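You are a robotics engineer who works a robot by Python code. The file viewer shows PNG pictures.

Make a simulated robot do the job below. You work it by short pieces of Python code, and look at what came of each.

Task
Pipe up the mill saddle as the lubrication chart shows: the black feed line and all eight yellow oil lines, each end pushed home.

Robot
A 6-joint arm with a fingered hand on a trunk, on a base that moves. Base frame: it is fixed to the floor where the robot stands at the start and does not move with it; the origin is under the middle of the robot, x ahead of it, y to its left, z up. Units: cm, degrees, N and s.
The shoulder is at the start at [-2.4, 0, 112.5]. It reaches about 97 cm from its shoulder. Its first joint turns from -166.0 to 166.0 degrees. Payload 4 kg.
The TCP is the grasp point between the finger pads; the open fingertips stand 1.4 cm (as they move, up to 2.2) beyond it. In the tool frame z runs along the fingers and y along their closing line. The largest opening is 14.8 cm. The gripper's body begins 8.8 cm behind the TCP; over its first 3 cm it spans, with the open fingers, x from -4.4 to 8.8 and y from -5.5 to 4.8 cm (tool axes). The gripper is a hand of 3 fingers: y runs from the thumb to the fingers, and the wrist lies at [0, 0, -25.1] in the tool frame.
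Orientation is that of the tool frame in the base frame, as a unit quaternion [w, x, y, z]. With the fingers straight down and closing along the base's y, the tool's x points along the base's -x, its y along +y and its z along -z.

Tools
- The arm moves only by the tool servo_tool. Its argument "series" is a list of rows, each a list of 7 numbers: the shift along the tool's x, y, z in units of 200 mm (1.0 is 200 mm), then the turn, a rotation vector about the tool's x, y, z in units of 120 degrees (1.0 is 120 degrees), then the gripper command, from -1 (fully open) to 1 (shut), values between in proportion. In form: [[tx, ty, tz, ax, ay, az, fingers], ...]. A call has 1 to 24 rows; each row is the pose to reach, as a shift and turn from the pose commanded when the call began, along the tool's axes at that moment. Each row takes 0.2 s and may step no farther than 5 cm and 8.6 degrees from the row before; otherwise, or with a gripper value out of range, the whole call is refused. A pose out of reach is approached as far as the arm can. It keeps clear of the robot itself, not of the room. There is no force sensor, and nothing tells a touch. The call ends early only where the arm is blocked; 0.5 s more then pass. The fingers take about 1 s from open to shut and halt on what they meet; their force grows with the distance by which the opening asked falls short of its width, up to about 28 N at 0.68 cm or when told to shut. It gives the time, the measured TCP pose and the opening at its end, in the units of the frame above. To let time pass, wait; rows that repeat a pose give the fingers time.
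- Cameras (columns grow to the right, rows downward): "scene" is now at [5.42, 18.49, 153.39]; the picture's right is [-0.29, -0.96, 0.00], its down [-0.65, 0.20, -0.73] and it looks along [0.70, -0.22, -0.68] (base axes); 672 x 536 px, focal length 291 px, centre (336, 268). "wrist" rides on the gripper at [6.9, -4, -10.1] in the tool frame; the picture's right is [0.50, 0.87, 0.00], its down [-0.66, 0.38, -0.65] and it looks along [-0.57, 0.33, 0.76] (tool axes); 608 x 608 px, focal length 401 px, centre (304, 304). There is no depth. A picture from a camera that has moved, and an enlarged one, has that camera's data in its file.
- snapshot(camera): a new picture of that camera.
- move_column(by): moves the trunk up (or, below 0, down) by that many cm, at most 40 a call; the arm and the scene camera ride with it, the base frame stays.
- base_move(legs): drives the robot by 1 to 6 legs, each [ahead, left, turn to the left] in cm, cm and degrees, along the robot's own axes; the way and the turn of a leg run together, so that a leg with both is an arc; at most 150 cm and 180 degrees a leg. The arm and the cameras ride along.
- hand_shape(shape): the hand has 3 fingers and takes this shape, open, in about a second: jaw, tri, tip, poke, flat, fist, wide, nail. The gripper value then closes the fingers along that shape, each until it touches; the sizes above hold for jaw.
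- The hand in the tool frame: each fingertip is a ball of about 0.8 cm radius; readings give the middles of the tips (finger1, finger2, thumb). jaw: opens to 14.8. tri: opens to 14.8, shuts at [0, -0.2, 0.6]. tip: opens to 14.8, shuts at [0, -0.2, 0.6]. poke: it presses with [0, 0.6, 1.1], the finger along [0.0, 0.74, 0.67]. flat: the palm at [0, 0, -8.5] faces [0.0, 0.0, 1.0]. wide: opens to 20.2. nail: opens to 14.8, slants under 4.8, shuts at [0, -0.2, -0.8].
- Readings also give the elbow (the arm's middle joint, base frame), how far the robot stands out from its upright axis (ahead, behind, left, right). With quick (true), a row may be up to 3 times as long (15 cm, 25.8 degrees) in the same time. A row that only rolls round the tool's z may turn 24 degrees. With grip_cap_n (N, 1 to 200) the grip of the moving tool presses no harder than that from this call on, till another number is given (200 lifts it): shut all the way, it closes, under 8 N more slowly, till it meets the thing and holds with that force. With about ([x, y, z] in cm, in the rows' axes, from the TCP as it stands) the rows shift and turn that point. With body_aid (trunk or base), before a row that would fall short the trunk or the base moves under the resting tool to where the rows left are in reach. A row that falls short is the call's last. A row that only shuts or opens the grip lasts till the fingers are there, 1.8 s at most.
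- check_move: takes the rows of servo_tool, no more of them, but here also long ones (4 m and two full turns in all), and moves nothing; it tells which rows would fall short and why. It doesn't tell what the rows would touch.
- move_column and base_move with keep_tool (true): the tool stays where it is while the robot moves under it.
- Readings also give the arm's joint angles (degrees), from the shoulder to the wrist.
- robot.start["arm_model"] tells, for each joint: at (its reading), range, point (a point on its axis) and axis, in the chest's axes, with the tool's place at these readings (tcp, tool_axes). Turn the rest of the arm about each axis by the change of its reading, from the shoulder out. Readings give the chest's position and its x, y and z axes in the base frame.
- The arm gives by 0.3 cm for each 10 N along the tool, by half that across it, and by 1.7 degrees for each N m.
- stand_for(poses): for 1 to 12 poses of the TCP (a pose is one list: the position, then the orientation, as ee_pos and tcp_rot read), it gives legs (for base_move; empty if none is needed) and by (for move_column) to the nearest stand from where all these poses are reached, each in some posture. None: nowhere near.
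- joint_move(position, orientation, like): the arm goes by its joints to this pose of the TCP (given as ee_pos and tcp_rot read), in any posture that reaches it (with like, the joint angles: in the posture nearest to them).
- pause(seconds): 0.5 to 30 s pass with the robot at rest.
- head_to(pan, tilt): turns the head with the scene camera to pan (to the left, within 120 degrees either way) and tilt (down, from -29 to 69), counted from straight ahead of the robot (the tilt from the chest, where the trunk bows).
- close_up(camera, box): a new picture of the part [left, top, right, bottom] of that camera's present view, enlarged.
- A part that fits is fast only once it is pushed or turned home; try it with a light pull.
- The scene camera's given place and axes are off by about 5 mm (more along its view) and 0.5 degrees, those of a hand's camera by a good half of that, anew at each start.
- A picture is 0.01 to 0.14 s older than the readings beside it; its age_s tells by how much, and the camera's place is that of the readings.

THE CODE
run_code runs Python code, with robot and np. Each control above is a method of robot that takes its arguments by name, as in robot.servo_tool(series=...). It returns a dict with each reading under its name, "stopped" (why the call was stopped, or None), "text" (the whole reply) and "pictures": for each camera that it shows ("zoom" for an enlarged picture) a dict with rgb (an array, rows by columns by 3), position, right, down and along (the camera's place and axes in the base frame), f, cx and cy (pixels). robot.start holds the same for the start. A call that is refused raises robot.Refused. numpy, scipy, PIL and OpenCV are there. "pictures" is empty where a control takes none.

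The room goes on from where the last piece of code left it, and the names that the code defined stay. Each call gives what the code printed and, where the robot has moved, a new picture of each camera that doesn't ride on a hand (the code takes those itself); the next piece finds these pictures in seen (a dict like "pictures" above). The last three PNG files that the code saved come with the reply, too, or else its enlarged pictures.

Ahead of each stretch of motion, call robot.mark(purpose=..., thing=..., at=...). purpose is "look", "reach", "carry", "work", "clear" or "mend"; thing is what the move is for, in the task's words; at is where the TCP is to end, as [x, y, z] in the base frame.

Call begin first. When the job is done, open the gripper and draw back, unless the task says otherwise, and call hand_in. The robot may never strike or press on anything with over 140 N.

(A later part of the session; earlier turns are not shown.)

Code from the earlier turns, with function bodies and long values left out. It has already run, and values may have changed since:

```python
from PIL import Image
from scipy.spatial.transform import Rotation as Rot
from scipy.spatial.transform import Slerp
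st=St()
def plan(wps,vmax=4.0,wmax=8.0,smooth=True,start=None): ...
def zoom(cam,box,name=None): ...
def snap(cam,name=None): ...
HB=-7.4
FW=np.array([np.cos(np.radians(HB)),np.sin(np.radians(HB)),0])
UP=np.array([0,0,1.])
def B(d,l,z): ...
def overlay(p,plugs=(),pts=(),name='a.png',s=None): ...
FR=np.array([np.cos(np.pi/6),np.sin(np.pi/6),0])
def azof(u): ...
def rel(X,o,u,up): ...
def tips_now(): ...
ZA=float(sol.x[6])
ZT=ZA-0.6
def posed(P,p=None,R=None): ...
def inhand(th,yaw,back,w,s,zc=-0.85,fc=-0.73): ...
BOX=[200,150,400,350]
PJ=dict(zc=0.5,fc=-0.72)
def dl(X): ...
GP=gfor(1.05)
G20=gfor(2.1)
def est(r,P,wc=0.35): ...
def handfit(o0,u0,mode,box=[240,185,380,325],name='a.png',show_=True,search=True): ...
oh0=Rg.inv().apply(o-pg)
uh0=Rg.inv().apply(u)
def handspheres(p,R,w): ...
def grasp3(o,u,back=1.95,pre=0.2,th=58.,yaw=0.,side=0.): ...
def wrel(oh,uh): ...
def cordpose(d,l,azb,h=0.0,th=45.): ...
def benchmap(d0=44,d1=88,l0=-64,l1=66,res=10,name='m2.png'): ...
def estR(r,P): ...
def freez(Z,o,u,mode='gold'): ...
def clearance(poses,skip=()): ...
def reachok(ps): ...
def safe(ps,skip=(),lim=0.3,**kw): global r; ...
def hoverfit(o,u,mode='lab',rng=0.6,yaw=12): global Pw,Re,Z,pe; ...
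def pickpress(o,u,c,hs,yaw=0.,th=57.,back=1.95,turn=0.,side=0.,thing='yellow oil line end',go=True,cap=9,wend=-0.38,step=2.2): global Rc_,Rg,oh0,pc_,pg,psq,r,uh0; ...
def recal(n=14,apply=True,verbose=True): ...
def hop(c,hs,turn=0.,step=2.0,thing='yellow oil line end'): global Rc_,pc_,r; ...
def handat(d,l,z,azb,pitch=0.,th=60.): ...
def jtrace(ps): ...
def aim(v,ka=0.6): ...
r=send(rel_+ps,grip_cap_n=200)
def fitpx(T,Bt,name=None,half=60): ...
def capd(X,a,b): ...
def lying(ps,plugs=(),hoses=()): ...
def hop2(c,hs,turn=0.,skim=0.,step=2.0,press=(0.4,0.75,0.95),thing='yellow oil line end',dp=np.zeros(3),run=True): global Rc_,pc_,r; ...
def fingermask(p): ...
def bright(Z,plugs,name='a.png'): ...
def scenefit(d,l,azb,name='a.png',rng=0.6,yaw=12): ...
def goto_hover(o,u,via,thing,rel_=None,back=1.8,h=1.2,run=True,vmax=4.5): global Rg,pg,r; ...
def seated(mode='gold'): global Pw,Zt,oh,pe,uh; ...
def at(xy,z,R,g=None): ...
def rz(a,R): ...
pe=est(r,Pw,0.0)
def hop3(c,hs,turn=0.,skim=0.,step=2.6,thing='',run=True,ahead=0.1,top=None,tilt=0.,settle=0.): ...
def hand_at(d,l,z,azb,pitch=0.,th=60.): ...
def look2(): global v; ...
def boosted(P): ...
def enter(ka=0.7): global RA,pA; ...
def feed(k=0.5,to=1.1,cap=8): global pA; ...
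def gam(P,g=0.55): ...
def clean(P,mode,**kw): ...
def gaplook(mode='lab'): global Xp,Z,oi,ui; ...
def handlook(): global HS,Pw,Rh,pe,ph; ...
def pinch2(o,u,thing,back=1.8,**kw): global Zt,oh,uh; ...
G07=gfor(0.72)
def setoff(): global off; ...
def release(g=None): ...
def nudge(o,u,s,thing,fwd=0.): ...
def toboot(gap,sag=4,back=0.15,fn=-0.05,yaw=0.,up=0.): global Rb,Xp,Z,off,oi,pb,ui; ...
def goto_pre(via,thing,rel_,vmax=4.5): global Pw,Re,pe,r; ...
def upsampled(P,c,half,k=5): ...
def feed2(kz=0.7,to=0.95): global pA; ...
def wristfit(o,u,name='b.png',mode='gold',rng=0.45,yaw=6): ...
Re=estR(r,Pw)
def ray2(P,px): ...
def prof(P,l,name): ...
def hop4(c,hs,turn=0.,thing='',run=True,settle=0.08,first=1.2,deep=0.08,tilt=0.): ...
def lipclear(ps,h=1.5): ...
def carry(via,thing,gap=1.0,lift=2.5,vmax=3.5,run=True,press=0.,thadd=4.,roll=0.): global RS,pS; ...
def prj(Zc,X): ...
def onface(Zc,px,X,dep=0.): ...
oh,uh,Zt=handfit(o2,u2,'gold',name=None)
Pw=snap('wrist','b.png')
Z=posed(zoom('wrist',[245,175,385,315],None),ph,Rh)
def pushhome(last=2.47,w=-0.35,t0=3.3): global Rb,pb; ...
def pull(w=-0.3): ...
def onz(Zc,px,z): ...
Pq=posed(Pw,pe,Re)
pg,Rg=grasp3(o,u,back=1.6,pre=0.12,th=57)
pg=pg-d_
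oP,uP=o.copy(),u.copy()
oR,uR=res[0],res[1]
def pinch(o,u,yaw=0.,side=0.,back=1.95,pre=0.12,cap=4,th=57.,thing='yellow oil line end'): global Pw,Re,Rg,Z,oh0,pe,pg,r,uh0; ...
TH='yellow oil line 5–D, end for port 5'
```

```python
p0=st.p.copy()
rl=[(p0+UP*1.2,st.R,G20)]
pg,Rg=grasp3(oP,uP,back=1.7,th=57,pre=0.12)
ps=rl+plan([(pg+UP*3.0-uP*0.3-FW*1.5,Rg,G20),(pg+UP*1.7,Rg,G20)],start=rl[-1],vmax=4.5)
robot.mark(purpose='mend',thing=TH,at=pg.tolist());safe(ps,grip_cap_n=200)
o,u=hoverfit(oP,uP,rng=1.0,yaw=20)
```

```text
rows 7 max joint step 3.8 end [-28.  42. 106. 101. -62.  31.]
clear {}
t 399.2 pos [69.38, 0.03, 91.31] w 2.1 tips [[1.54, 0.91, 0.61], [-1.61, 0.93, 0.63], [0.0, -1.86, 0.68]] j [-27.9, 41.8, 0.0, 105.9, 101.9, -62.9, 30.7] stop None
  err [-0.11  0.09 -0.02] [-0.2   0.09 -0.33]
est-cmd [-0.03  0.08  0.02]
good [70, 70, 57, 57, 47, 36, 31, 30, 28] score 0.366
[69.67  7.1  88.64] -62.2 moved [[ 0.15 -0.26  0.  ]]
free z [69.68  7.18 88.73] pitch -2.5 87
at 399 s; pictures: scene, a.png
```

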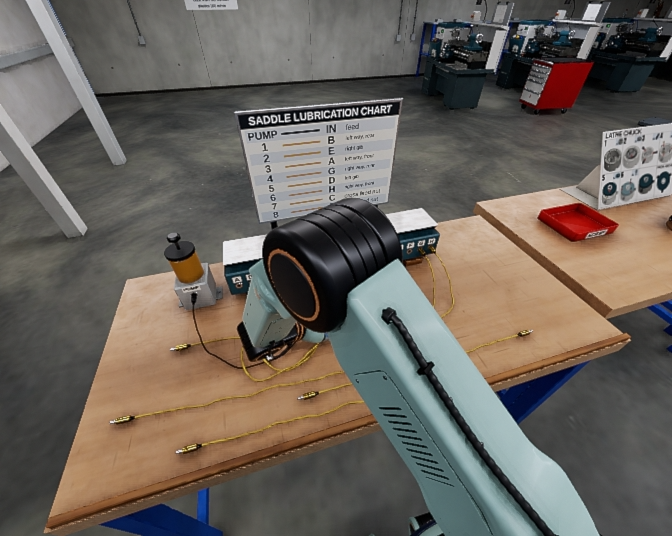

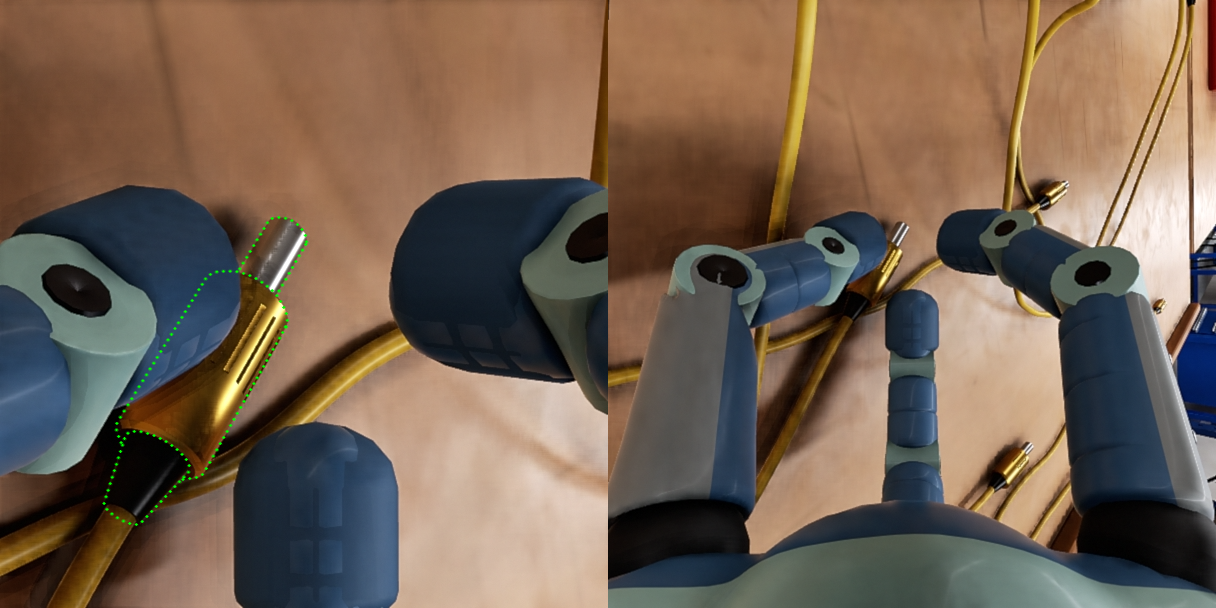

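```python
u[2]=0;u/=np.linalg.norm(u);o[2]=ZA
Hh=np.array([onz(Z,p,ZT+0.23) for p in [(400,340),(340,375),(290,420),(235,468),(190,490),(80,522),(10,550)]])
print(rel(Hh,o,u,UP).round(2).tolist());lf=np.cross(UP,u)
HH=[[dl(h)[:2] for h in Hh]]
for s in(1.5,2.0,2.5):
    pg,Rg=grasp3(o+lf*s,u,back=1.6,pre=0.12,th=57);lying([(pg,Rg,G20)],[],HH);print(dl(pg+Rg.apply(tips_now())[2]))
for h in(0.4,0.5,0.6,0.7):
    pg,Rg=grasp3(o,u,back=1.4,pre=0.12,th=57);lying([(pg+UP*h+lf*s,Rg,G20) for s in(0,0.3,0.6,1.0)],[(o,u)],HH)
Image.fromarray(np.asarray(Pw['rgb']).astype(np.uint8)).resize((1216,1216)).save('a.png')
```

```text
[[2.08, -3.12, -0.37], [0.74, -2.4, -0.37], [-0.45, -2.0, -0.37], [-1.64, -1.58, -0.37], [-2.36, -1.12, -0.37], [-3.72, 0.05, -0.37], [-4.55, 0.65, -0.37]]
lying {'hose0': (-0.52, 0, 14)}
[71.36 10.33 88.5 ]
lying {'hose0': (-0.47, 0, 14)}
[71.77 10.61 88.5 ]
lying {'hose0': (-0.42, 0, 15)}
[72.19 10.89 88.5 ]
lying {'plug0': (-0.81, 3, 12), 'hose0': (-0.34, 0, 12)}
lying {'plug0': (-0.76, 3, 12), 'hose0': (-0.24, 0, 12)}
lying {'plug0': (-0.69, 3, 12), 'hose0': (-0.14, 0, 12)}
lying {'plug0': (-0.62, 3, 12), 'hose0': (-0.04, 0, 12)}
at 399 s; pictures: scene, a.png
```

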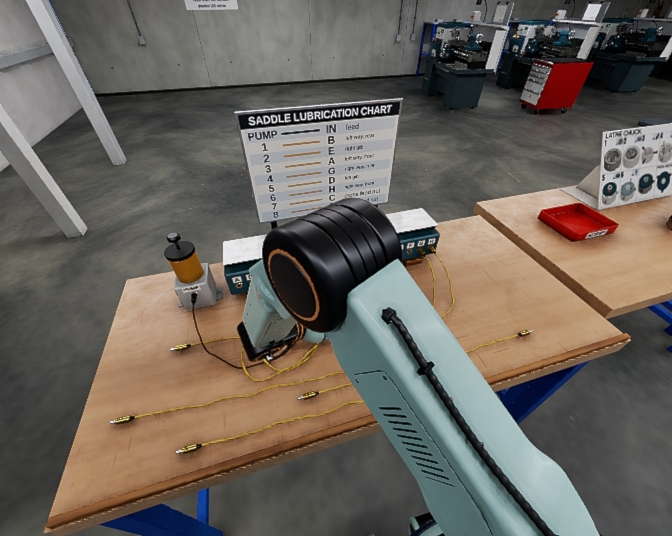

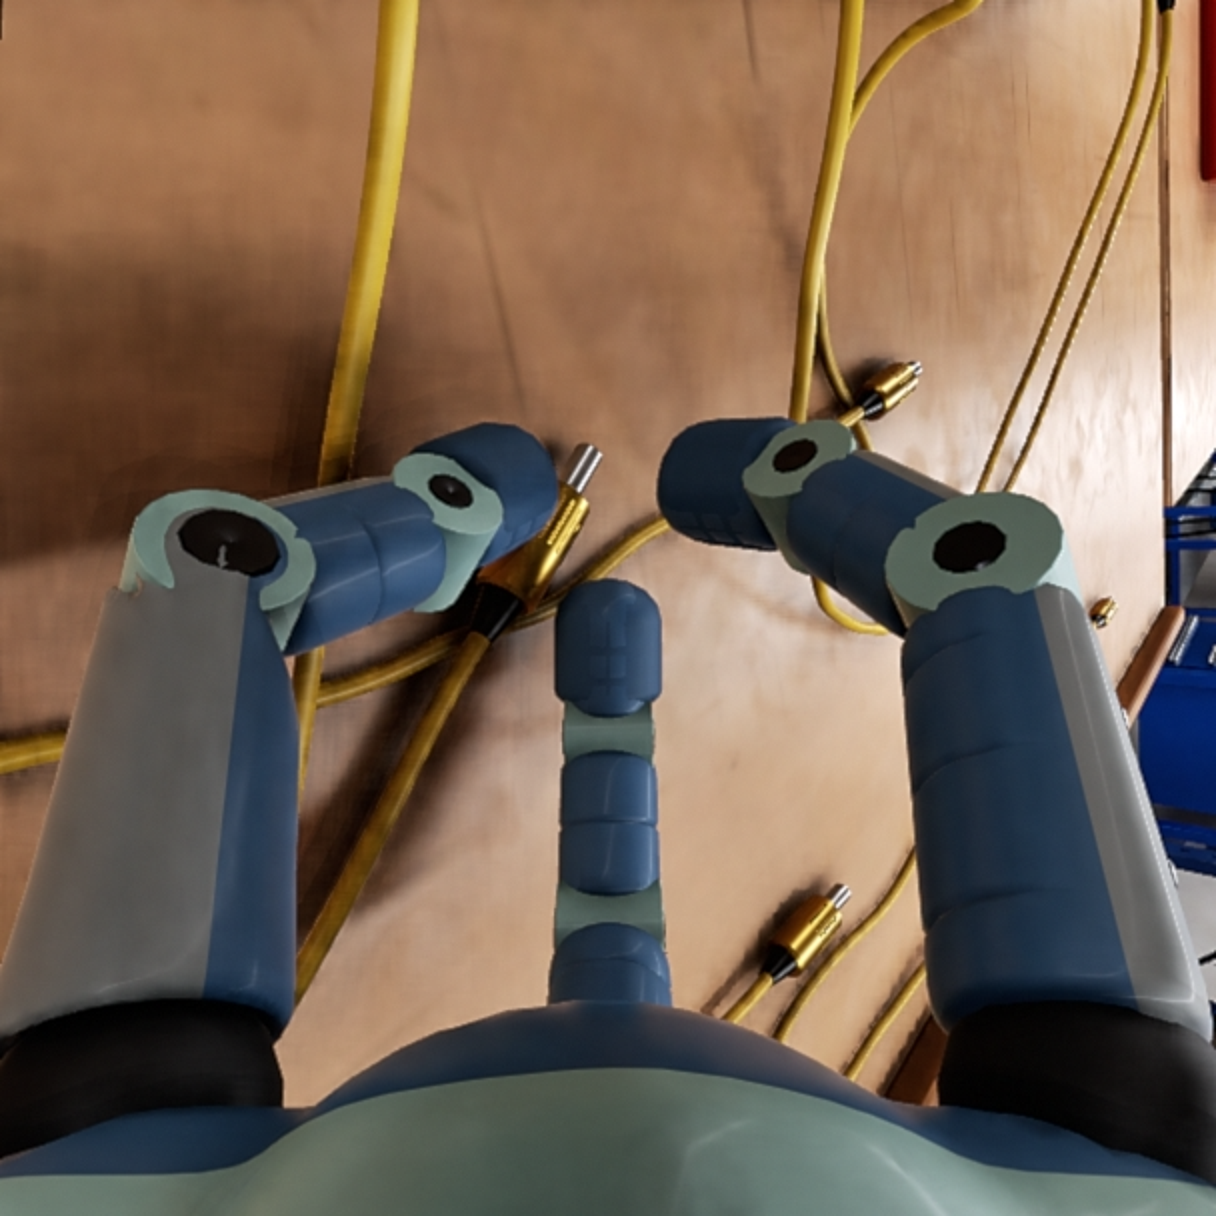

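```python
pg,Rg=grasp3(o,u,back=1.6,pre=0.12,th=57)
for w_ in(2.0,1.3):
    X,rad=handspheres(pg,Rg,w_);A=rel(X,o,u,UP);A[:,2]+=0.6
    print(w_);print(np.c_[np.arange(len(X)),A,rad,A[:,2]-rad].round(2)[12:36])
```

```text
2.0
[[12.   -1.66 -1.52  0.53  0.8  -0.27]
 [13.   -2.27 -1.89  0.67  0.83 -0.16]
 [14.   -2.88 -2.26  0.81  0.87 -0.05]
 [15.   -3.51 -2.64  0.96  0.9   0.06]
 [16.   -3.51 -2.64  0.96  0.9   0.06]
 [17.   -4.41 -3.11  1.22  0.93  0.29]
 [18.   -5.31 -3.58  1.48  0.97  0.52]
 [19.   -6.23 -4.06  1.75  1.    0.75]
 [20.   -6.23 -4.06  1.75  1.    0.75]
 [21.   -7.37 -3.72  2.73  1.07  1.66]
 [22.   -8.51 -3.38  3.7   1.13  2.57]
 [23.   -9.68 -3.03  4.7   1.2   3.5 ]
 [24.   -1.66  1.52  0.53  0.8  -0.27]
 [25.   -2.27  1.89  0.67  0.83 -0.16]
 [26.   -2.88  2.26  0.81  0.87 -0.05]
 [27.   -3.51  2.64  0.96  0.9   0.06]
 [28.   -3.51  2.64  0.96  0.9   0.06]
 [29.   -4.41  3.11  1.22  0.93  0.29]
 [30.   -5.31  3.58  1.48  0.97  0.52]
 [31.   -6.23  4.06  1.75  1.    0.75]
 [32.   -6.23  4.06  1.75  1.    0.75]
 [33.   -7.37  3.72  2.73  1.07  1.66]
 [34.   -8.51  3.38  3.7   1.13  2.57]
 [35.   -9.68  3.03  4.7   1.2   3.5 ]]
1.3
[[12.   -1.56 -1.21  0.68  0.8  -0.12]
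 [13.   -2.18 -1.6   0.81  0.83 -0.02]
 [14.   -2.8  -2.    0.94  0.87  0.08]
 [15.   -3.43 -2.4   1.08  0.9   0.18]
 [16.   -3.43 -2.4   1.08  0.9   0.18]
 [17.   -4.34 -2.9   1.32  0.93  0.39]
 [18.   -5.25 -3.41  1.56  0.97  0.6 ]
 [19.   -6.19 -3.93  1.82  1.    0.82]
 [20.   -6.19 -3.93  1.82  1.    0.82]
 [21.   -7.34 -3.63  2.77  1.07  1.7 ]
 [22.   -8.5  -3.34  3.72  1.13  2.59]
 [23.   -9.68 -3.03  4.7   1.2   3.5 ]
 [24.   -1.56  1.21  0.68  0.8  -0.12]
 [25.   -2.18  1.6   0.81  0.83 -0.02]
 [26.   -2.8   2.    0.94  0.87  0.08]
 [27.   -3.43  2.4   1.08  0.9   0.18]
 [28.   -3.43  2.4   1.08  0.9   0.18]
 [29.   -4.34  2.9   1.32  0.93  0.39]
 [30.   -5.25  3.41  1.56  0.97  0.6 ]
 [31.   -6.19  3.93  1.82  1.    0.82]
 [32.   -6.19  3.93  1.82  1.    0.82]
 [33.   -7.34  3.63  2.77  1.07  1.7 ]
 [34.   -8.5   3.34  3.72  1.13  2.59]
 [35.   -9.68  3.03  4.7   1.2   3.5 ]]
at 399 s; pictures: none, as the robot has not moved
```

```python
for th in(25,32,40):
  for s in(0.8,1.2,1.6):
    pg,Rg=grasp3(o+lf*s,u,back=1.3,pre=0.0,th=th);print(th,s,end=' ');lying([(pg,Rg,G20),(pg,Rg,1-1.3/7.4)],[],HH)
pg,Rg=grasp3(o,u,back=1.3,pre=0.0,th=30)
for w_ in(2.0,1.2):
    X,rad=handspheres(pg,Rg,w_);A=rel(X,o,u,UP);print(A[[0,12,24]].round(2).tolist())
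ps=plan([(pg+UP*0.55,Rg,G20)]);print(reachok(ps),jtrace(ps)[0].round(0).tolist());clearance(ps)
```

```text
25 0.8 lying {'hose0': (-0.12, 0, 13)}
25 1.2 lying {'hose0': (0.02, 0, 13)}
25 1.6 lying {'hose0': (0.22, 0, 13)}
32 0.8 lying {'hose0': (-0.2, 0, 13)}
32 1.2 lying {'hose0': (-0.06, 0, 13)}
32 1.6 lying {'hose0': (0.15, 0, 13)}
40 0.8 lying {'hose0': (-0.29, 0, 13)}
40 1.2 lying {'hose0': (-0.14, 0, 13)}
40 1.6 lying {'hose0': (-0.01, 0, 14)}
[[0.85, -0.0, 1.41], [-1.42, -1.52, 0.1], [-1.42, 1.52, 0.1]]
[[0.51, -0.0, 1.21], [-1.25, -1.17, 0.2], [-1.25, 1.17, 0.2]]
rows 5 max joint step 9.1 end [-17.  33. 107. 124. -38.   0.]
True [[-28.0, 42.0, 106.0, 102.0, -63.0, 31.0], [-27.0, 40.0, 107.0, 103.0, -59.0, 28.0], [-24.0, 37.0, 108.0, 107.0, -51.0, 22.0], [-21.0, 34.0, 108.0, 114.0, -44.0, 13.0], [-18.0, 33.0, 107.0, 120.0, -40.0, 4.0], [-17.0, 33.0, 107.0, 124.0, -38.0, 0.0]]
clear {}
at 399 s; pictures: none, as the robot has not moved
```

```python
d_=(pe-st.p)*0.7
pg,Rg=grasp3(o,u,back=1.6,pre=-0.43,th=57);pg=pg-d_;D_=u*4.0+lf*1.8
robot.mark(purpose='mend',thing=TH+' (slide it clear of the other hose)',at=(pg+D_).tolist())
safe([(pg+UP*0.9,Rg,G07),(pg+UP*0.35,Rg,G07),(pg,Rg,G07),(pg+D_*0.2,Rg,G07),(pg+D_*0.55,Rg,G07),(pg+D_*0.88,Rg,G07),(pg+D_,Rg,G07),(pg+D_+UP*0.45,Rg,G20)],grip_cap_n=200)
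o,u=hoverfit(o+D_,u,rng=0.9,yaw=16)
```

```text
rows 8 max joint step 4.8 end [-23.  43. 104.  95. -59.  29.]
clear {}
t 401.3 pos [72.8, -3.13, 90.6] w 2.5 tips [[1.54, 0.91, 0.61], [-1.61, 0.93, 0.63], [-0.04, -2.43, 0.6]] j [-23.1, 43.2, 0.0, 103.9, 95.5, -59.0, 29.0] stop None
  err [ 0.11  0.06 -0.01] [-0.24  0.15 -0.12]
est-cmd [0.04 0.03 0.01]
good [30, 30, 27, 25, 24, 15, 14, 11, 10] score 0.172
[73.32  5.74 88.64] -48.1 moved [[-0.77  0.41 -0.  ]]
free z [73.32  5.7  88.63] pitch 1.3 23
at 401 s; pictures: scene, a.png
```

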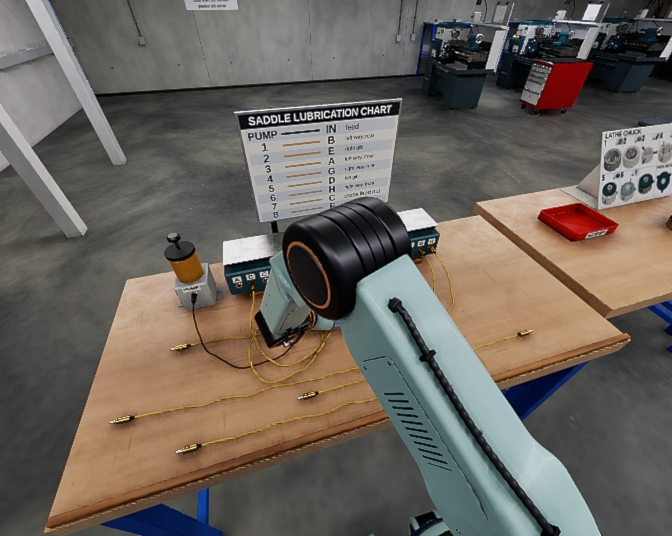

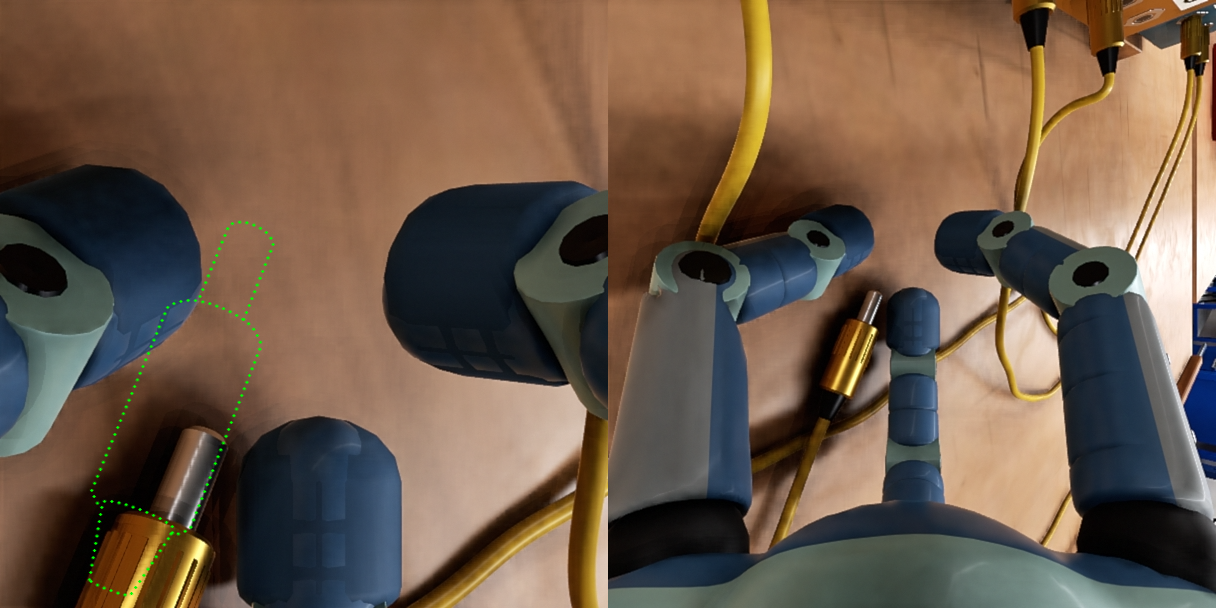

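```python
o,u,im_=fitpx((266,292),(219,418),name='a.png',half=90)
Pq=posed(Pw,pe,Re)
Hh=np.array([onz(Pq,p,ZT+0.23) for p in [(390,316),(360,330),(335,352),(275,402),(245,420),(215,432),(180,445),(145,467)]])
print(rel(Hh,o,u,UP).round(2).tolist());lf=np.cross(UP,u);print(np.array([dl(h) for h in Hh]).round(1).tolist())
print(rel(pe+st.R.apply(tips_now()),o,u,UP).round(2).tolist())
```

```text
Traceback (most recent call last):
  File "code339", line 1, in <module>
    o,u,im_=fitpx((266,292),(219,418),name='a.png',half=90)
            ~~~~~^^^^^^^^^^^^^^^^^^^^^^^^^^^^^^^^^^^^^^^^^^
  File "code199", line 3, in fitpx
    P=posed(Pw,pe,Re);o,u=initplug(P,T,Bt,ZA);c=(np.array(T)+Bt)/2;c=np.clip(c,half,608-half)
                          ~~~~~~~~^^^^^^^^^^^
  File "code11", line 105, in initplug
    a=onz(p,*T,z);b=onz(p,*Bt,z);u=(a-b)/np.linalg.norm(a-b);print('len',np.linalg.norm(a-b))
TypeError: onz() takes 3 positional arguments but 4 were given
at 401 s; pictures: none, as the robot has not moved
```

```python
def onz(Zc,*a):
    px,z=((a[0],a[1]),a[2]) if len(a)==3 else a
    ray=np.array(Zc['along'])+np.array(Zc['right'])*(px[0]-Zc['cx'])/Zc['f']+np.array(Zc['down'])*(px[1]-Zc['cy'])/Zc['f']
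    return np.array(Zc['position'])+ray*(z-Zc['position'][2])/ray[2]
import types
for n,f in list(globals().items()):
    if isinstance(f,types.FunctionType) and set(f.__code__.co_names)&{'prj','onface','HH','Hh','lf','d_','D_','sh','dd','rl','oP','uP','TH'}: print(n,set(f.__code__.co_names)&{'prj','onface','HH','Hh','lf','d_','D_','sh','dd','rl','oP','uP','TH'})
o,u,im_=fitpx((266,292),(219,418),name='a.png',half=90)
Pq=posed(Pw,pe,Re)
Hh=np.array([onz(Pq,p,ZT+0.23) for p in [(390,316),(360,330),(335,352),(275,402),(245,420),(215,432),(180,445),(145,467)]])
print(rel(Hh,o,u,UP).round(2).tolist());lf=np.cross(UP,u);print(np.array([dl(h) for h in Hh]).round(1).tolist())
print(rel(pe+st.R.apply(tips_now()),o,u,UP).round(2).tolist())
```

```text
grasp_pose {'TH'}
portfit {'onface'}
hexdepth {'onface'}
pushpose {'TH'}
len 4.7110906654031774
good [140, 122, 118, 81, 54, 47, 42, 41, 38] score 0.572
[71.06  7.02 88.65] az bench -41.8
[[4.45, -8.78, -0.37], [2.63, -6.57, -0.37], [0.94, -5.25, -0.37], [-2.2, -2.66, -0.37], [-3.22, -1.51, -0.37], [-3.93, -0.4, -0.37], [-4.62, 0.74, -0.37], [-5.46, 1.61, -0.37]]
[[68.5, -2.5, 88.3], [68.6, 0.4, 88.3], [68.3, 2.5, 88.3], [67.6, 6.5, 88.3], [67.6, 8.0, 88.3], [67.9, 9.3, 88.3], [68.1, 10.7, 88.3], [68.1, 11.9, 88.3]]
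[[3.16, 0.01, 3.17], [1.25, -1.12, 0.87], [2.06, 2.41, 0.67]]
at 401 s; pictures: scene, a.png
```

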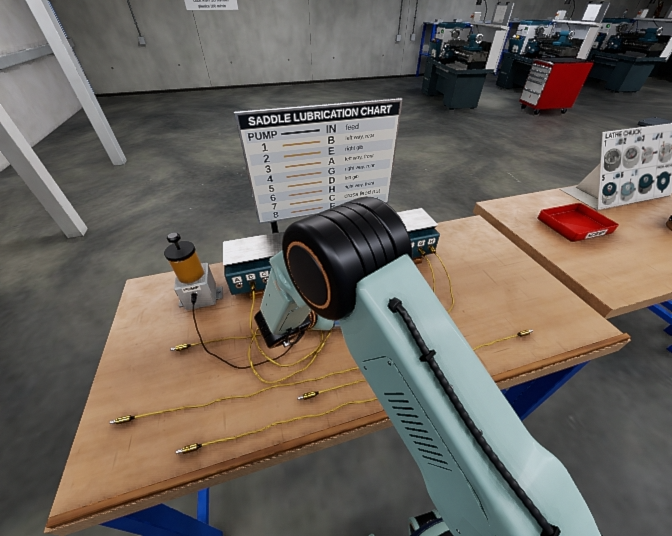

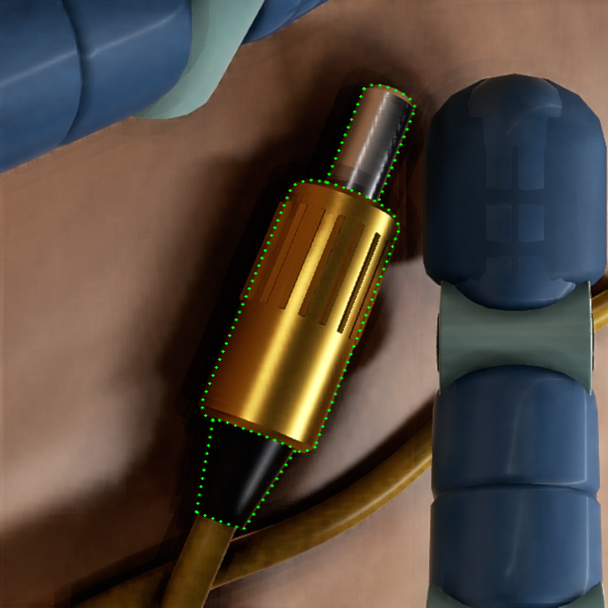

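```python
u[2]=0;u/=np.linalg.norm(u);o[2]=ZA;d_=(pe-st.p)*0.7
bk=1.4
pg,Rg=grasp3(o,u,back=bk,pre=-0.33,th=57);pg=pg-d_
o9=B(73.9,4.9,ZA);u9=rz(-60,Rot.identity()).apply(FW);p9,R9=grasp3(o9,u9,back=bk,pre=-0.33,th=57);p9=p9-d_
sl_=Slerp([0,1],Rot.concatenate([Rg,R9]));mid=Slerp([0,1],Rot.concatenate([st.R,Rg]))(0.6)
ps=[(st.p*0.4+pg*0.6+UP*0.35,mid,G20),(pg+UP*0.1,Rg,G20),(pg,Rg,G20),(pg,Rg,GP),(pg,Rg,GP),(pg,Rg,GP)]+[(pg+(p9-pg)*f,sl_(f),GP) for f in(0.2,0.55,0.88,1)]
lying(ps[:3],[(o,u)],[[dl(h)[:2] for h in Hh]])
robot.mark(purpose='mend',thing=TH+' (slide it clear of the other hose)',at=p9.tolist());safe(ps,grip_cap_n=4)
o,u=hoverfit(o9,u9,rng=0.9,yaw=16);print(rel(pe+st.R.apply(tips_now()),o,u,UP).round(2).tolist())
```

```text
lying {'plug0': (0.12, 2, 24), 'hose0': (-0.08, 2, 14)}
rows 10 max joint step 10.5 end [-23.  45. 100. 100. -61.  27.]
clear {}
t 404.5 pos [73.38, -3.44, 90.14] w 0.93 tips [[0.92, 0.57, 0.51], [-0.78, 0.66, 0.48], [-0.03, -1.11, 0.43]] j [-22.8, 45.4, 0.0, 99.3, 99.9, -60.9, 26.8] stop None
  err [ 0.06 -0.12  0.07] [-0.16  0.15 -0.03]
est-cmd [ 0.05 -0.02  0.06]
good [52, 43, 38, 37, 36, 32, 30, 25, 25] score 0.198
[73.57  4.74 88.64] -64.9 moved [[-0.03 -0.37 -0.  ]]
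free z [73.58  4.72 88.64] pitch 0.9 34
[[-0.32, 0.37, 2.12], [-1.22, -0.54, 0.94], [-1.17, 1.43, 0.73]]
at 404 s; pictures: scene, a.png
```

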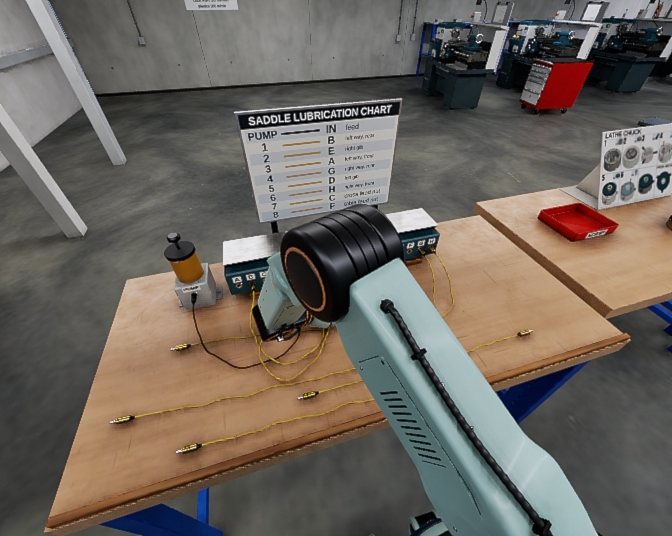

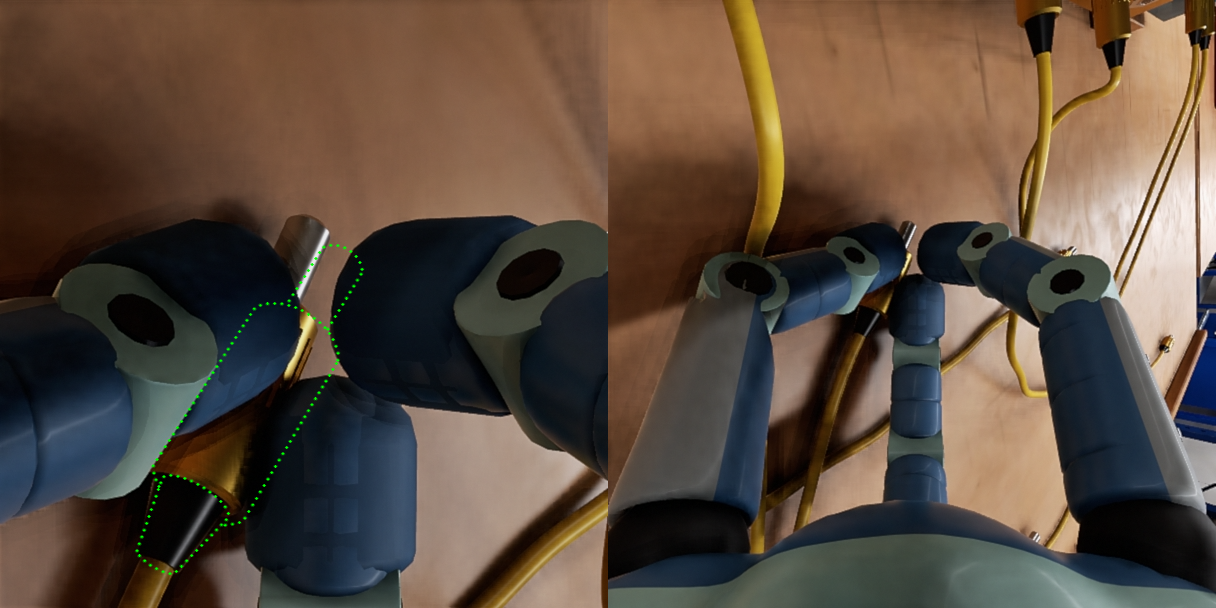

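```python
robot.mark(purpose='reach',thing=TH,at=(st.p-UP*0.45).tolist())
safe([(st.p-u9*0.3,st.R,G20)],grip_cap_n=200)
o,u=hoverfit(o9,u9,rng=0.6,yaw=14);u[2]=0;u/=np.linalg.norm(u);o[2]=ZA
Pq=posed(Pw,pe,Re)
```

```text
rows 1 max joint step 0.5 end [-23.  45. 100. 100. -61.  27.]
clear {}
t 405.2 pos [73.24, -3.03, 90.02] w 1.91 tips [[1.55, 0.89, 0.64], [-1.47, 0.87, 0.62], [-0.01, -1.8, 0.63]] j [-23.1, 45.5, 0.0, 99.5, 99.9, -61.1, 27.2] stop None
  err [ 0.03  0.01 -0.05] [-0.25  0.05 -0.12]
est-cmd [ 0.01 -0.03  0.01]
good [55, 50, 48, 44, 38, 27, 26, 26, 19] score 0.299
[74.11  5.33 88.64] -52.3 moved [[-0.26  0.39 -0.  ]]
free z [74.12  5.22 88.51] pitch 0.8 84
at 405 s; pictures: scene, a.png
```

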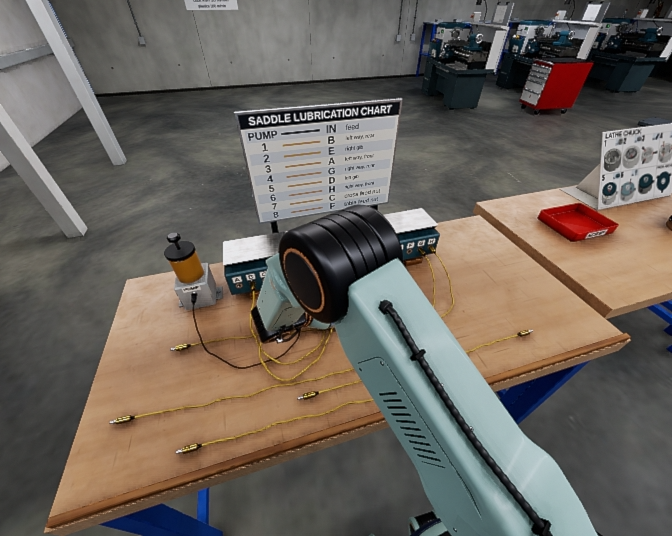

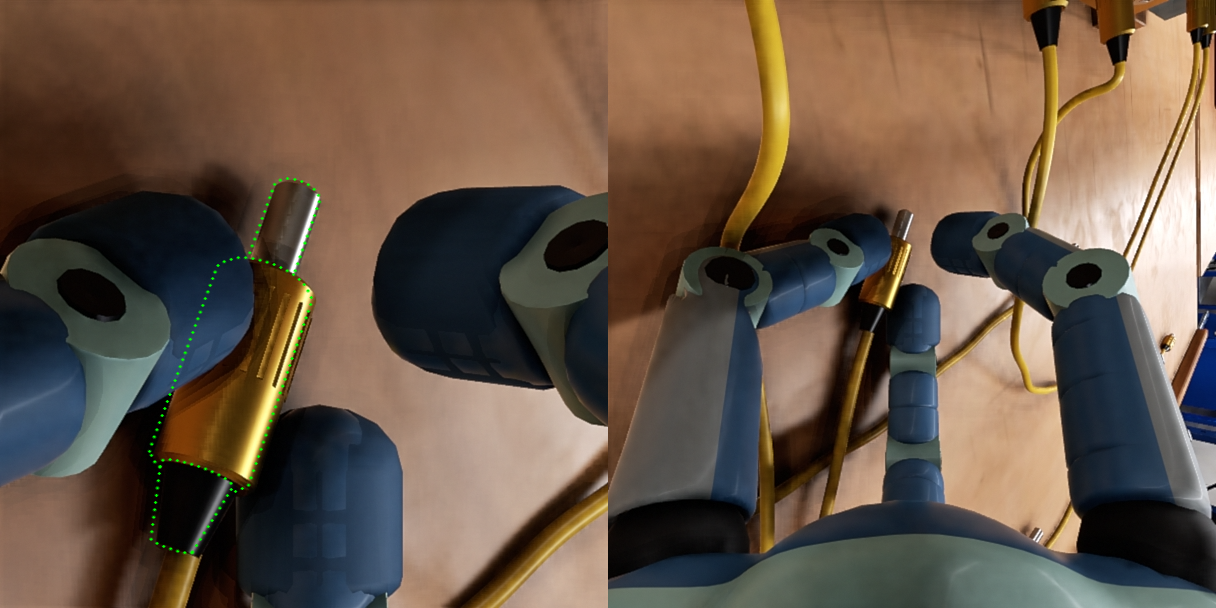

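```python
Hh=np.array([onz(Pq,p,ZT+0.23) for p in [(400,313),(340,367),(275,430),(225,463),(170,495)]]);print(rel(Hh,o,u,UP).round(2).tolist())
pg,Rg=grasp3(o,u,back=1.7,pre=0.12,th=57);c_=lying([(pg,Rg,G20),(pg,Rg,1-1.3/7.4)],[],[[dl(h)[:2] for h in Hh]])
if c_['hose0'][0]>-0.05: pinch2(o,u,TH,back=1.7,pre=0.16)
```

```text
[[0.87, -9.25, -0.37], [-3.28, -5.44, -0.37], [-6.6, -2.62, -0.37], [-8.04, -0.76, -0.37], [-9.18, 0.92, -0.37]]
lying {'hose0': (0.05, 0, 18)}
rows 4 max joint step 23.5 end [-21.  41. 113.  76. -53.  37.]
clear {}
Traceback (most recent call last):
  File "code247", line 3, in pinch2
    pinch(o,u,back=back,thing=thing,**kw)
    ~~~~~^^^^^^^^^^^^^^^^^^^^^^^^^^^^^^^^
  File "code331", line 6, in pinch
    safe(([(pg+UP*0.4,Rg,gopen)] if st.p[2]>pg[2]+0.5 else [])+[(pg,Rg,gopen),(pg,Rg,GP),(pg,Rg,GP),(pg,Rg,GP)],grip_cap_n=cap)
    ~~~~^^^^^^^^^^^^^^^^^^^^^^^^^^^^^^^^^^^^^^^^^^^^^^^^^^^^^^^^^^^^^^^^^^^^^^^^^^^^^^^^^^^^^^^^^^^^^^^^^^^^^^^^^^^^^^^^^^^^^^^
  File "code170", line 24, in safe
    r=send(ps,**kw);return r
  File "code4", line 25, in send
    r=robot.servo_tool(series=rows_of(ch),**kw)
Refused: row 1 steps farther than a row can; nothing moved
at 405 s; pictures: scene
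```

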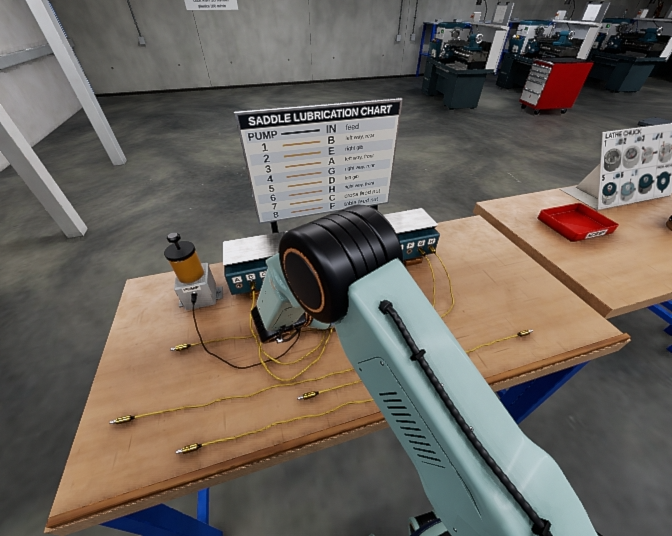

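```python
def pinch(o,u,yaw=0.,side=0.,back=1.95,pre=0.12,cap=4,th=57.,thing='yellow oil line end'):
    global r,pg,Rg,oh0,uh0,Z,pe,Re,Pw
    d=(pe-st.p)*0.7;gopen=st.g
    pg,Rg=grasp3(o,u,back=back,pre=pre,yaw=yaw,side=side,th=th);pg=pg-d
    robot.mark(purpose='reach',thing=thing,at=pg.tolist())
    ang=np.degrees((st.R.inv()*Rg).magnitude());n=int(np.ceil(ang/8.));hi=st.p[2]>pg[2]+0.5;pre_=[]
    if hi or n>1:
        n=max(n,1);tg=pg+UP*(0.4 if hi else 0.15);S=Slerp([0,1],Rot.concatenate([st.R,Rg]))
        pre_=[(st.p+(tg-st.p)*k/n,S(k/n),gopen) for k in range(1,n+1)]
    safe(pre_+[(pg,Rg,gopen),(pg,Rg,GP),(pg,Rg,GP),(pg,Rg,GP)],grip_cap_n=cap)
    Z0=zoom('wrist',BOX,None);pe=est(r,Z0,0.0);Re=estR(r,Z0);Z=posed(Z0,pe,Re);t=tips_now()
    print('lag',(pe-st.p).round(2),'tips',np.round(rel(pe+st.R.apply(t),o,u,UP),2).tolist(),'half',round(np.linalg.norm(t[1]-t[2])/2,2),'R1',round(t[0]@FR,2),'swivel',round(t[1]@[0.5,0.866,0],2))
    oh0=Re.inv().apply(o-pe);uh0=Re.inv().apply(u);a=overlay(Z,[(o,u)],name=None);Pw=snap('wrist');Image.fromarray(np.hstack([a,np.asarray(Pw['rgb']).astype(np.uint8)])).save('a.png')
pinch2(o,u,TH,back=1.7,pre=0.15)
```

```text
rows 7 max joint step 8.5 end [-21.  41. 113.  76. -53.  37.]
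clear {}
t 407.0 pos [73.04, -3.0, 89.59] w 1.48 tips [[0.72, 0.54, 0.47], [-1.09, 0.79, 0.42], [-0.11, -1.21, 0.52]] j [-21.0, 40.8, 0.0, 113.2, 76.2, -53.0, 37.1] stop None
  err [ 0.01  0.   -0.  ] [-0.11  0.12  0.18]
lag [-0.01 -0.08  0.12] tips [[-0.83, -0.07, 1.67], [-1.58, -1.27, 0.37], [-1.63, 1.0, 0.27]] half 1.13 R1 1.0 swivel 0.18
s0 0.08 th,yaw,back,w,s [58.06 -3.88  1.74  0.25  0.1 ] {'good': 91, 'spigot': 32, 'of': 106} [91, 90, 86, 83, 77, 61]
tips rel plug [[-0.9, 0.1, 1.75], [-1.71, -1.1, 0.48], [-1.6, 1.16, 0.29]]
width 1.48
at 407 s; pictures: scene, a.png
```

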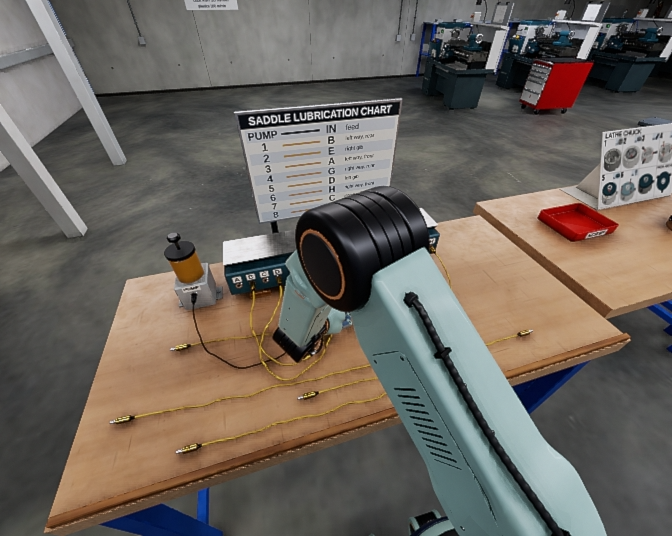

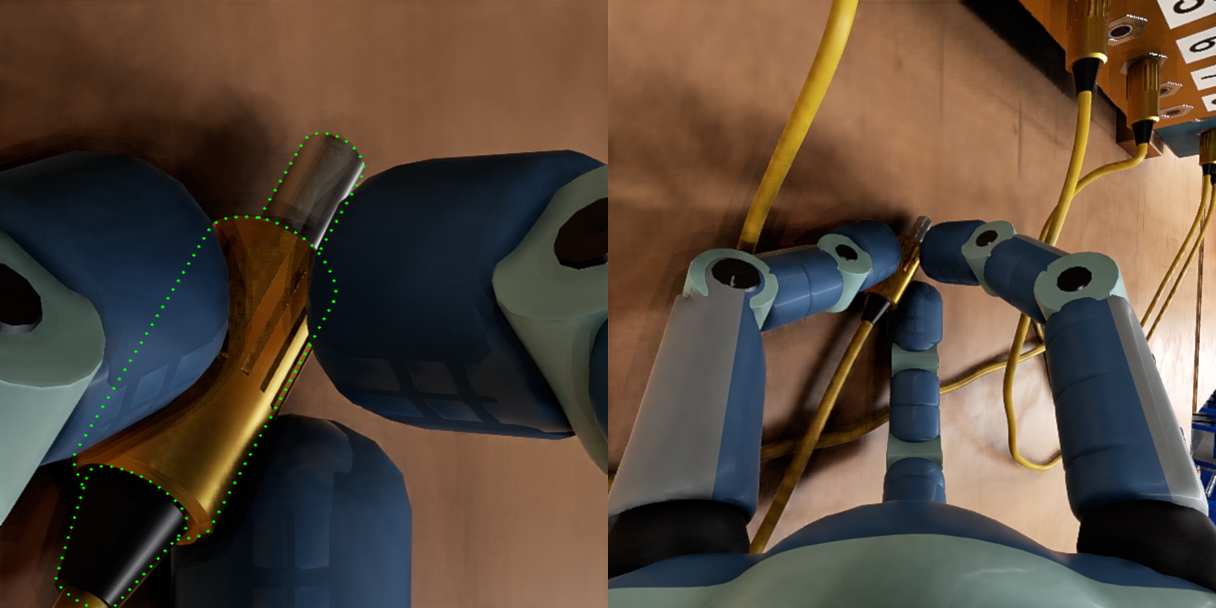

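```python
safe([(st.p-UP*0.2,st.R,GP)],grip_cap_n=4);seated();t=tips_now();print('half',round(np.linalg.norm(t[1]-t[2])/2,2),'R1',round(t[0]@FR,2),r['width'],'tip z',((pe+st.R.apply(t))[:,2]-ZT).round(2))
```

```text
rows 1 max joint step 0.6 end [-21.  41. 113.  76. -53.  38.]
clear {}
t 407.5 pos [73.08, -2.99, 89.69] w 1.48 tips [[0.76, 0.27, 0.26], [-1.04, 0.85, 0.54], [0.01, -1.23, 0.44]] j [-21.0, 41.1, 0.0, 113.0, 76.1, -53.0, 37.2] stop None
  err [0.05 0.01 0.3 ] [-0.13  0.03  0.22]
lag [ 0.04 -0.05  0.28]
s0 0.15 th,yaw,back,w,s [57.64 -6.78  1.78  0.23  0.17] {'good': 95, 'spigot': 38, 'of': 108} [95, 95, 77, 63, 51, 26]
tips rel plug [[-1.07, 0.18, 1.61], [-1.74, -1.08, 0.6], [-1.65, 1.17, 0.33]]
half 1.13 R1 0.84 1.48 tip z [2.13 1.03 0.93]
at 407 s; pictures: scene, a.png
```

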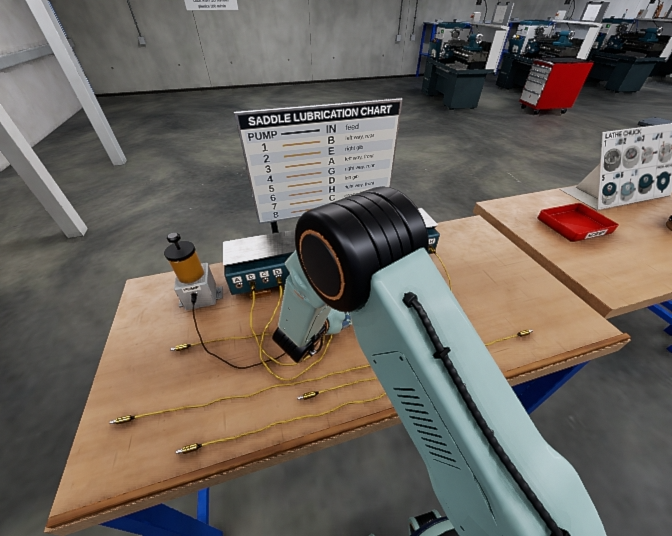

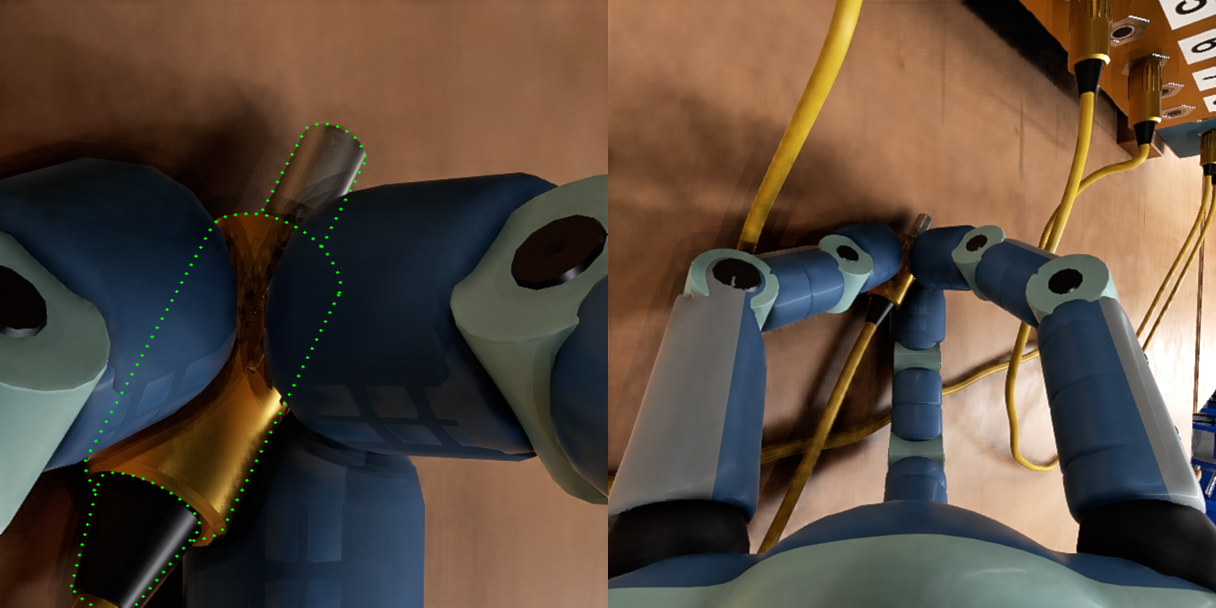

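```python
o=pe+Re.apply(oh);u=Re.apply(uh);print(dl(o),azof(u)-HB,np.degrees(u[2]));u[2]=0;u/=np.linalg.norm(u);o[2]=ZA
pg,Rg=grasp3(o,u,back=1.7,pre=-0.1,th=51)
robot.mark(purpose='mend',thing=TH+' (pinch it lower)',at=pg.tolist())
safe([(st.p+UP*0.3,st.R,G20),(pg,Slerp([0,1],Rot.concatenate([st.R,Rg]))(0.9),G20)],grip_cap_n=200)
o,u=hoverfit(o,u,rng=0.5,yaw=10);u[2]=0;u/=np.linalg.norm(u);o[2]=ZA
```

```text
[74.23  5.2  88.54] -35.325098311080204 -0.6178027777133064
rows 2 max joint step 8.5 end [-18.  37. 116.  71. -44.  35.]
clear {}
t 408.3 pos [73.08, -3.3, 89.93] w 2.06 tips [[1.51, 0.84, 0.58], [-1.47, 0.94, 0.51], [-0.05, -1.72, 0.57]] j [-17.8, 36.8, 0.0, 116.6, 70.1, -44.4, 35.6] stop None
  err [ 0.03 -0.03  0.08] [ 0.14 -0.1   0.34]
est-cmd [-0.02 -0.06  0.08]
good [73, 71, 52, 49, 47, 37, 35, 35, 30] score 0.324
[74.22  5.23 88.65] -39.2 moved [[-0.02  0.02  0.  ]]
free z [74.2   5.26 88.67] pitch -2.0 89
at 408 s; pictures: scene, a.png
```

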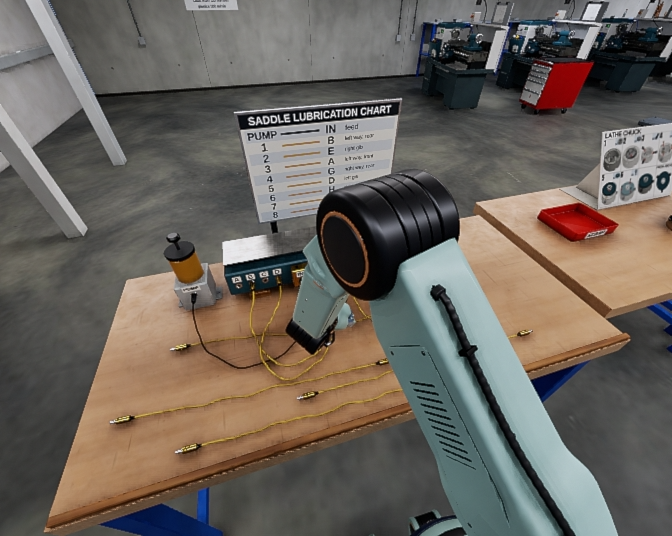

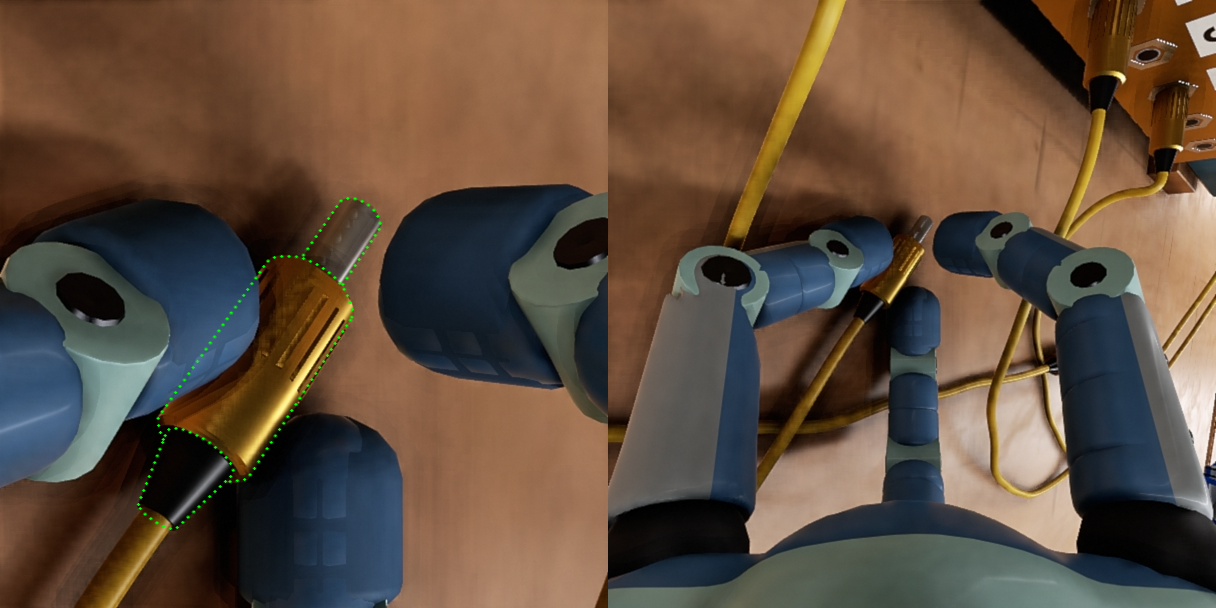

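```python
def pinch2(o,u,thing,back=1.8,th=57.,**kw):
    global oh,uh,Zt
    pinch(o,u,back=back,thing=thing,th=th,**kw)
    o1,u1=inhand(th,0,back+0.1,0.25,0,**PJ);oh,uh,Zt=handfit(o1,u1,'gold',name=None);wrel(oh,uh);print('width',r['width'])
    Image.fromarray(np.hstack([overlay(Zt,[(oh,uh)],name=None),np.asarray(Pw['rgb']).astype(np.uint8)])).save('a.png')
pinch2(o,u,TH,back=1.7,pre=0.12,th=51)
```

```text
rows 4 max joint step 4.1 end [-17.  37. 118.  66. -43.  37.]
clear {}
t 409.3 pos [72.99, -3.28, 89.63] w 1.35 tips [[0.81, 0.52, 0.33], [-1.12, 0.87, 0.51], [0.0, -1.3, 0.53]] j [-17.0, 36.4, 0.0, 117.9, 65.9, -43.1, 37.1] stop None
  err [-0.01 -0.07  0.06] [-0.04 -0.32 -0.09]
lag [-0.03 -0.11  0.18] tips [[-0.88, -0.19, 1.53], [-1.4, -1.42, 0.33], [-1.64, 1.01, 0.33]] half 1.22 R1 0.81 swivel 0.29
s0 0.14 th,yaw,back,w,s [51.71 -3.94  1.87  0.29  0.17] {'good': 98, 'spigot': 34, 'of': 115} [98, 98, 75, 71, 66, 50]
tips rel plug [[-1.07, 0.08, 1.6], [-1.66, -1.18, 0.46], [-1.72, 1.26, 0.32]]
width 1.35
at 409 s; pictures: scene, a.png
```

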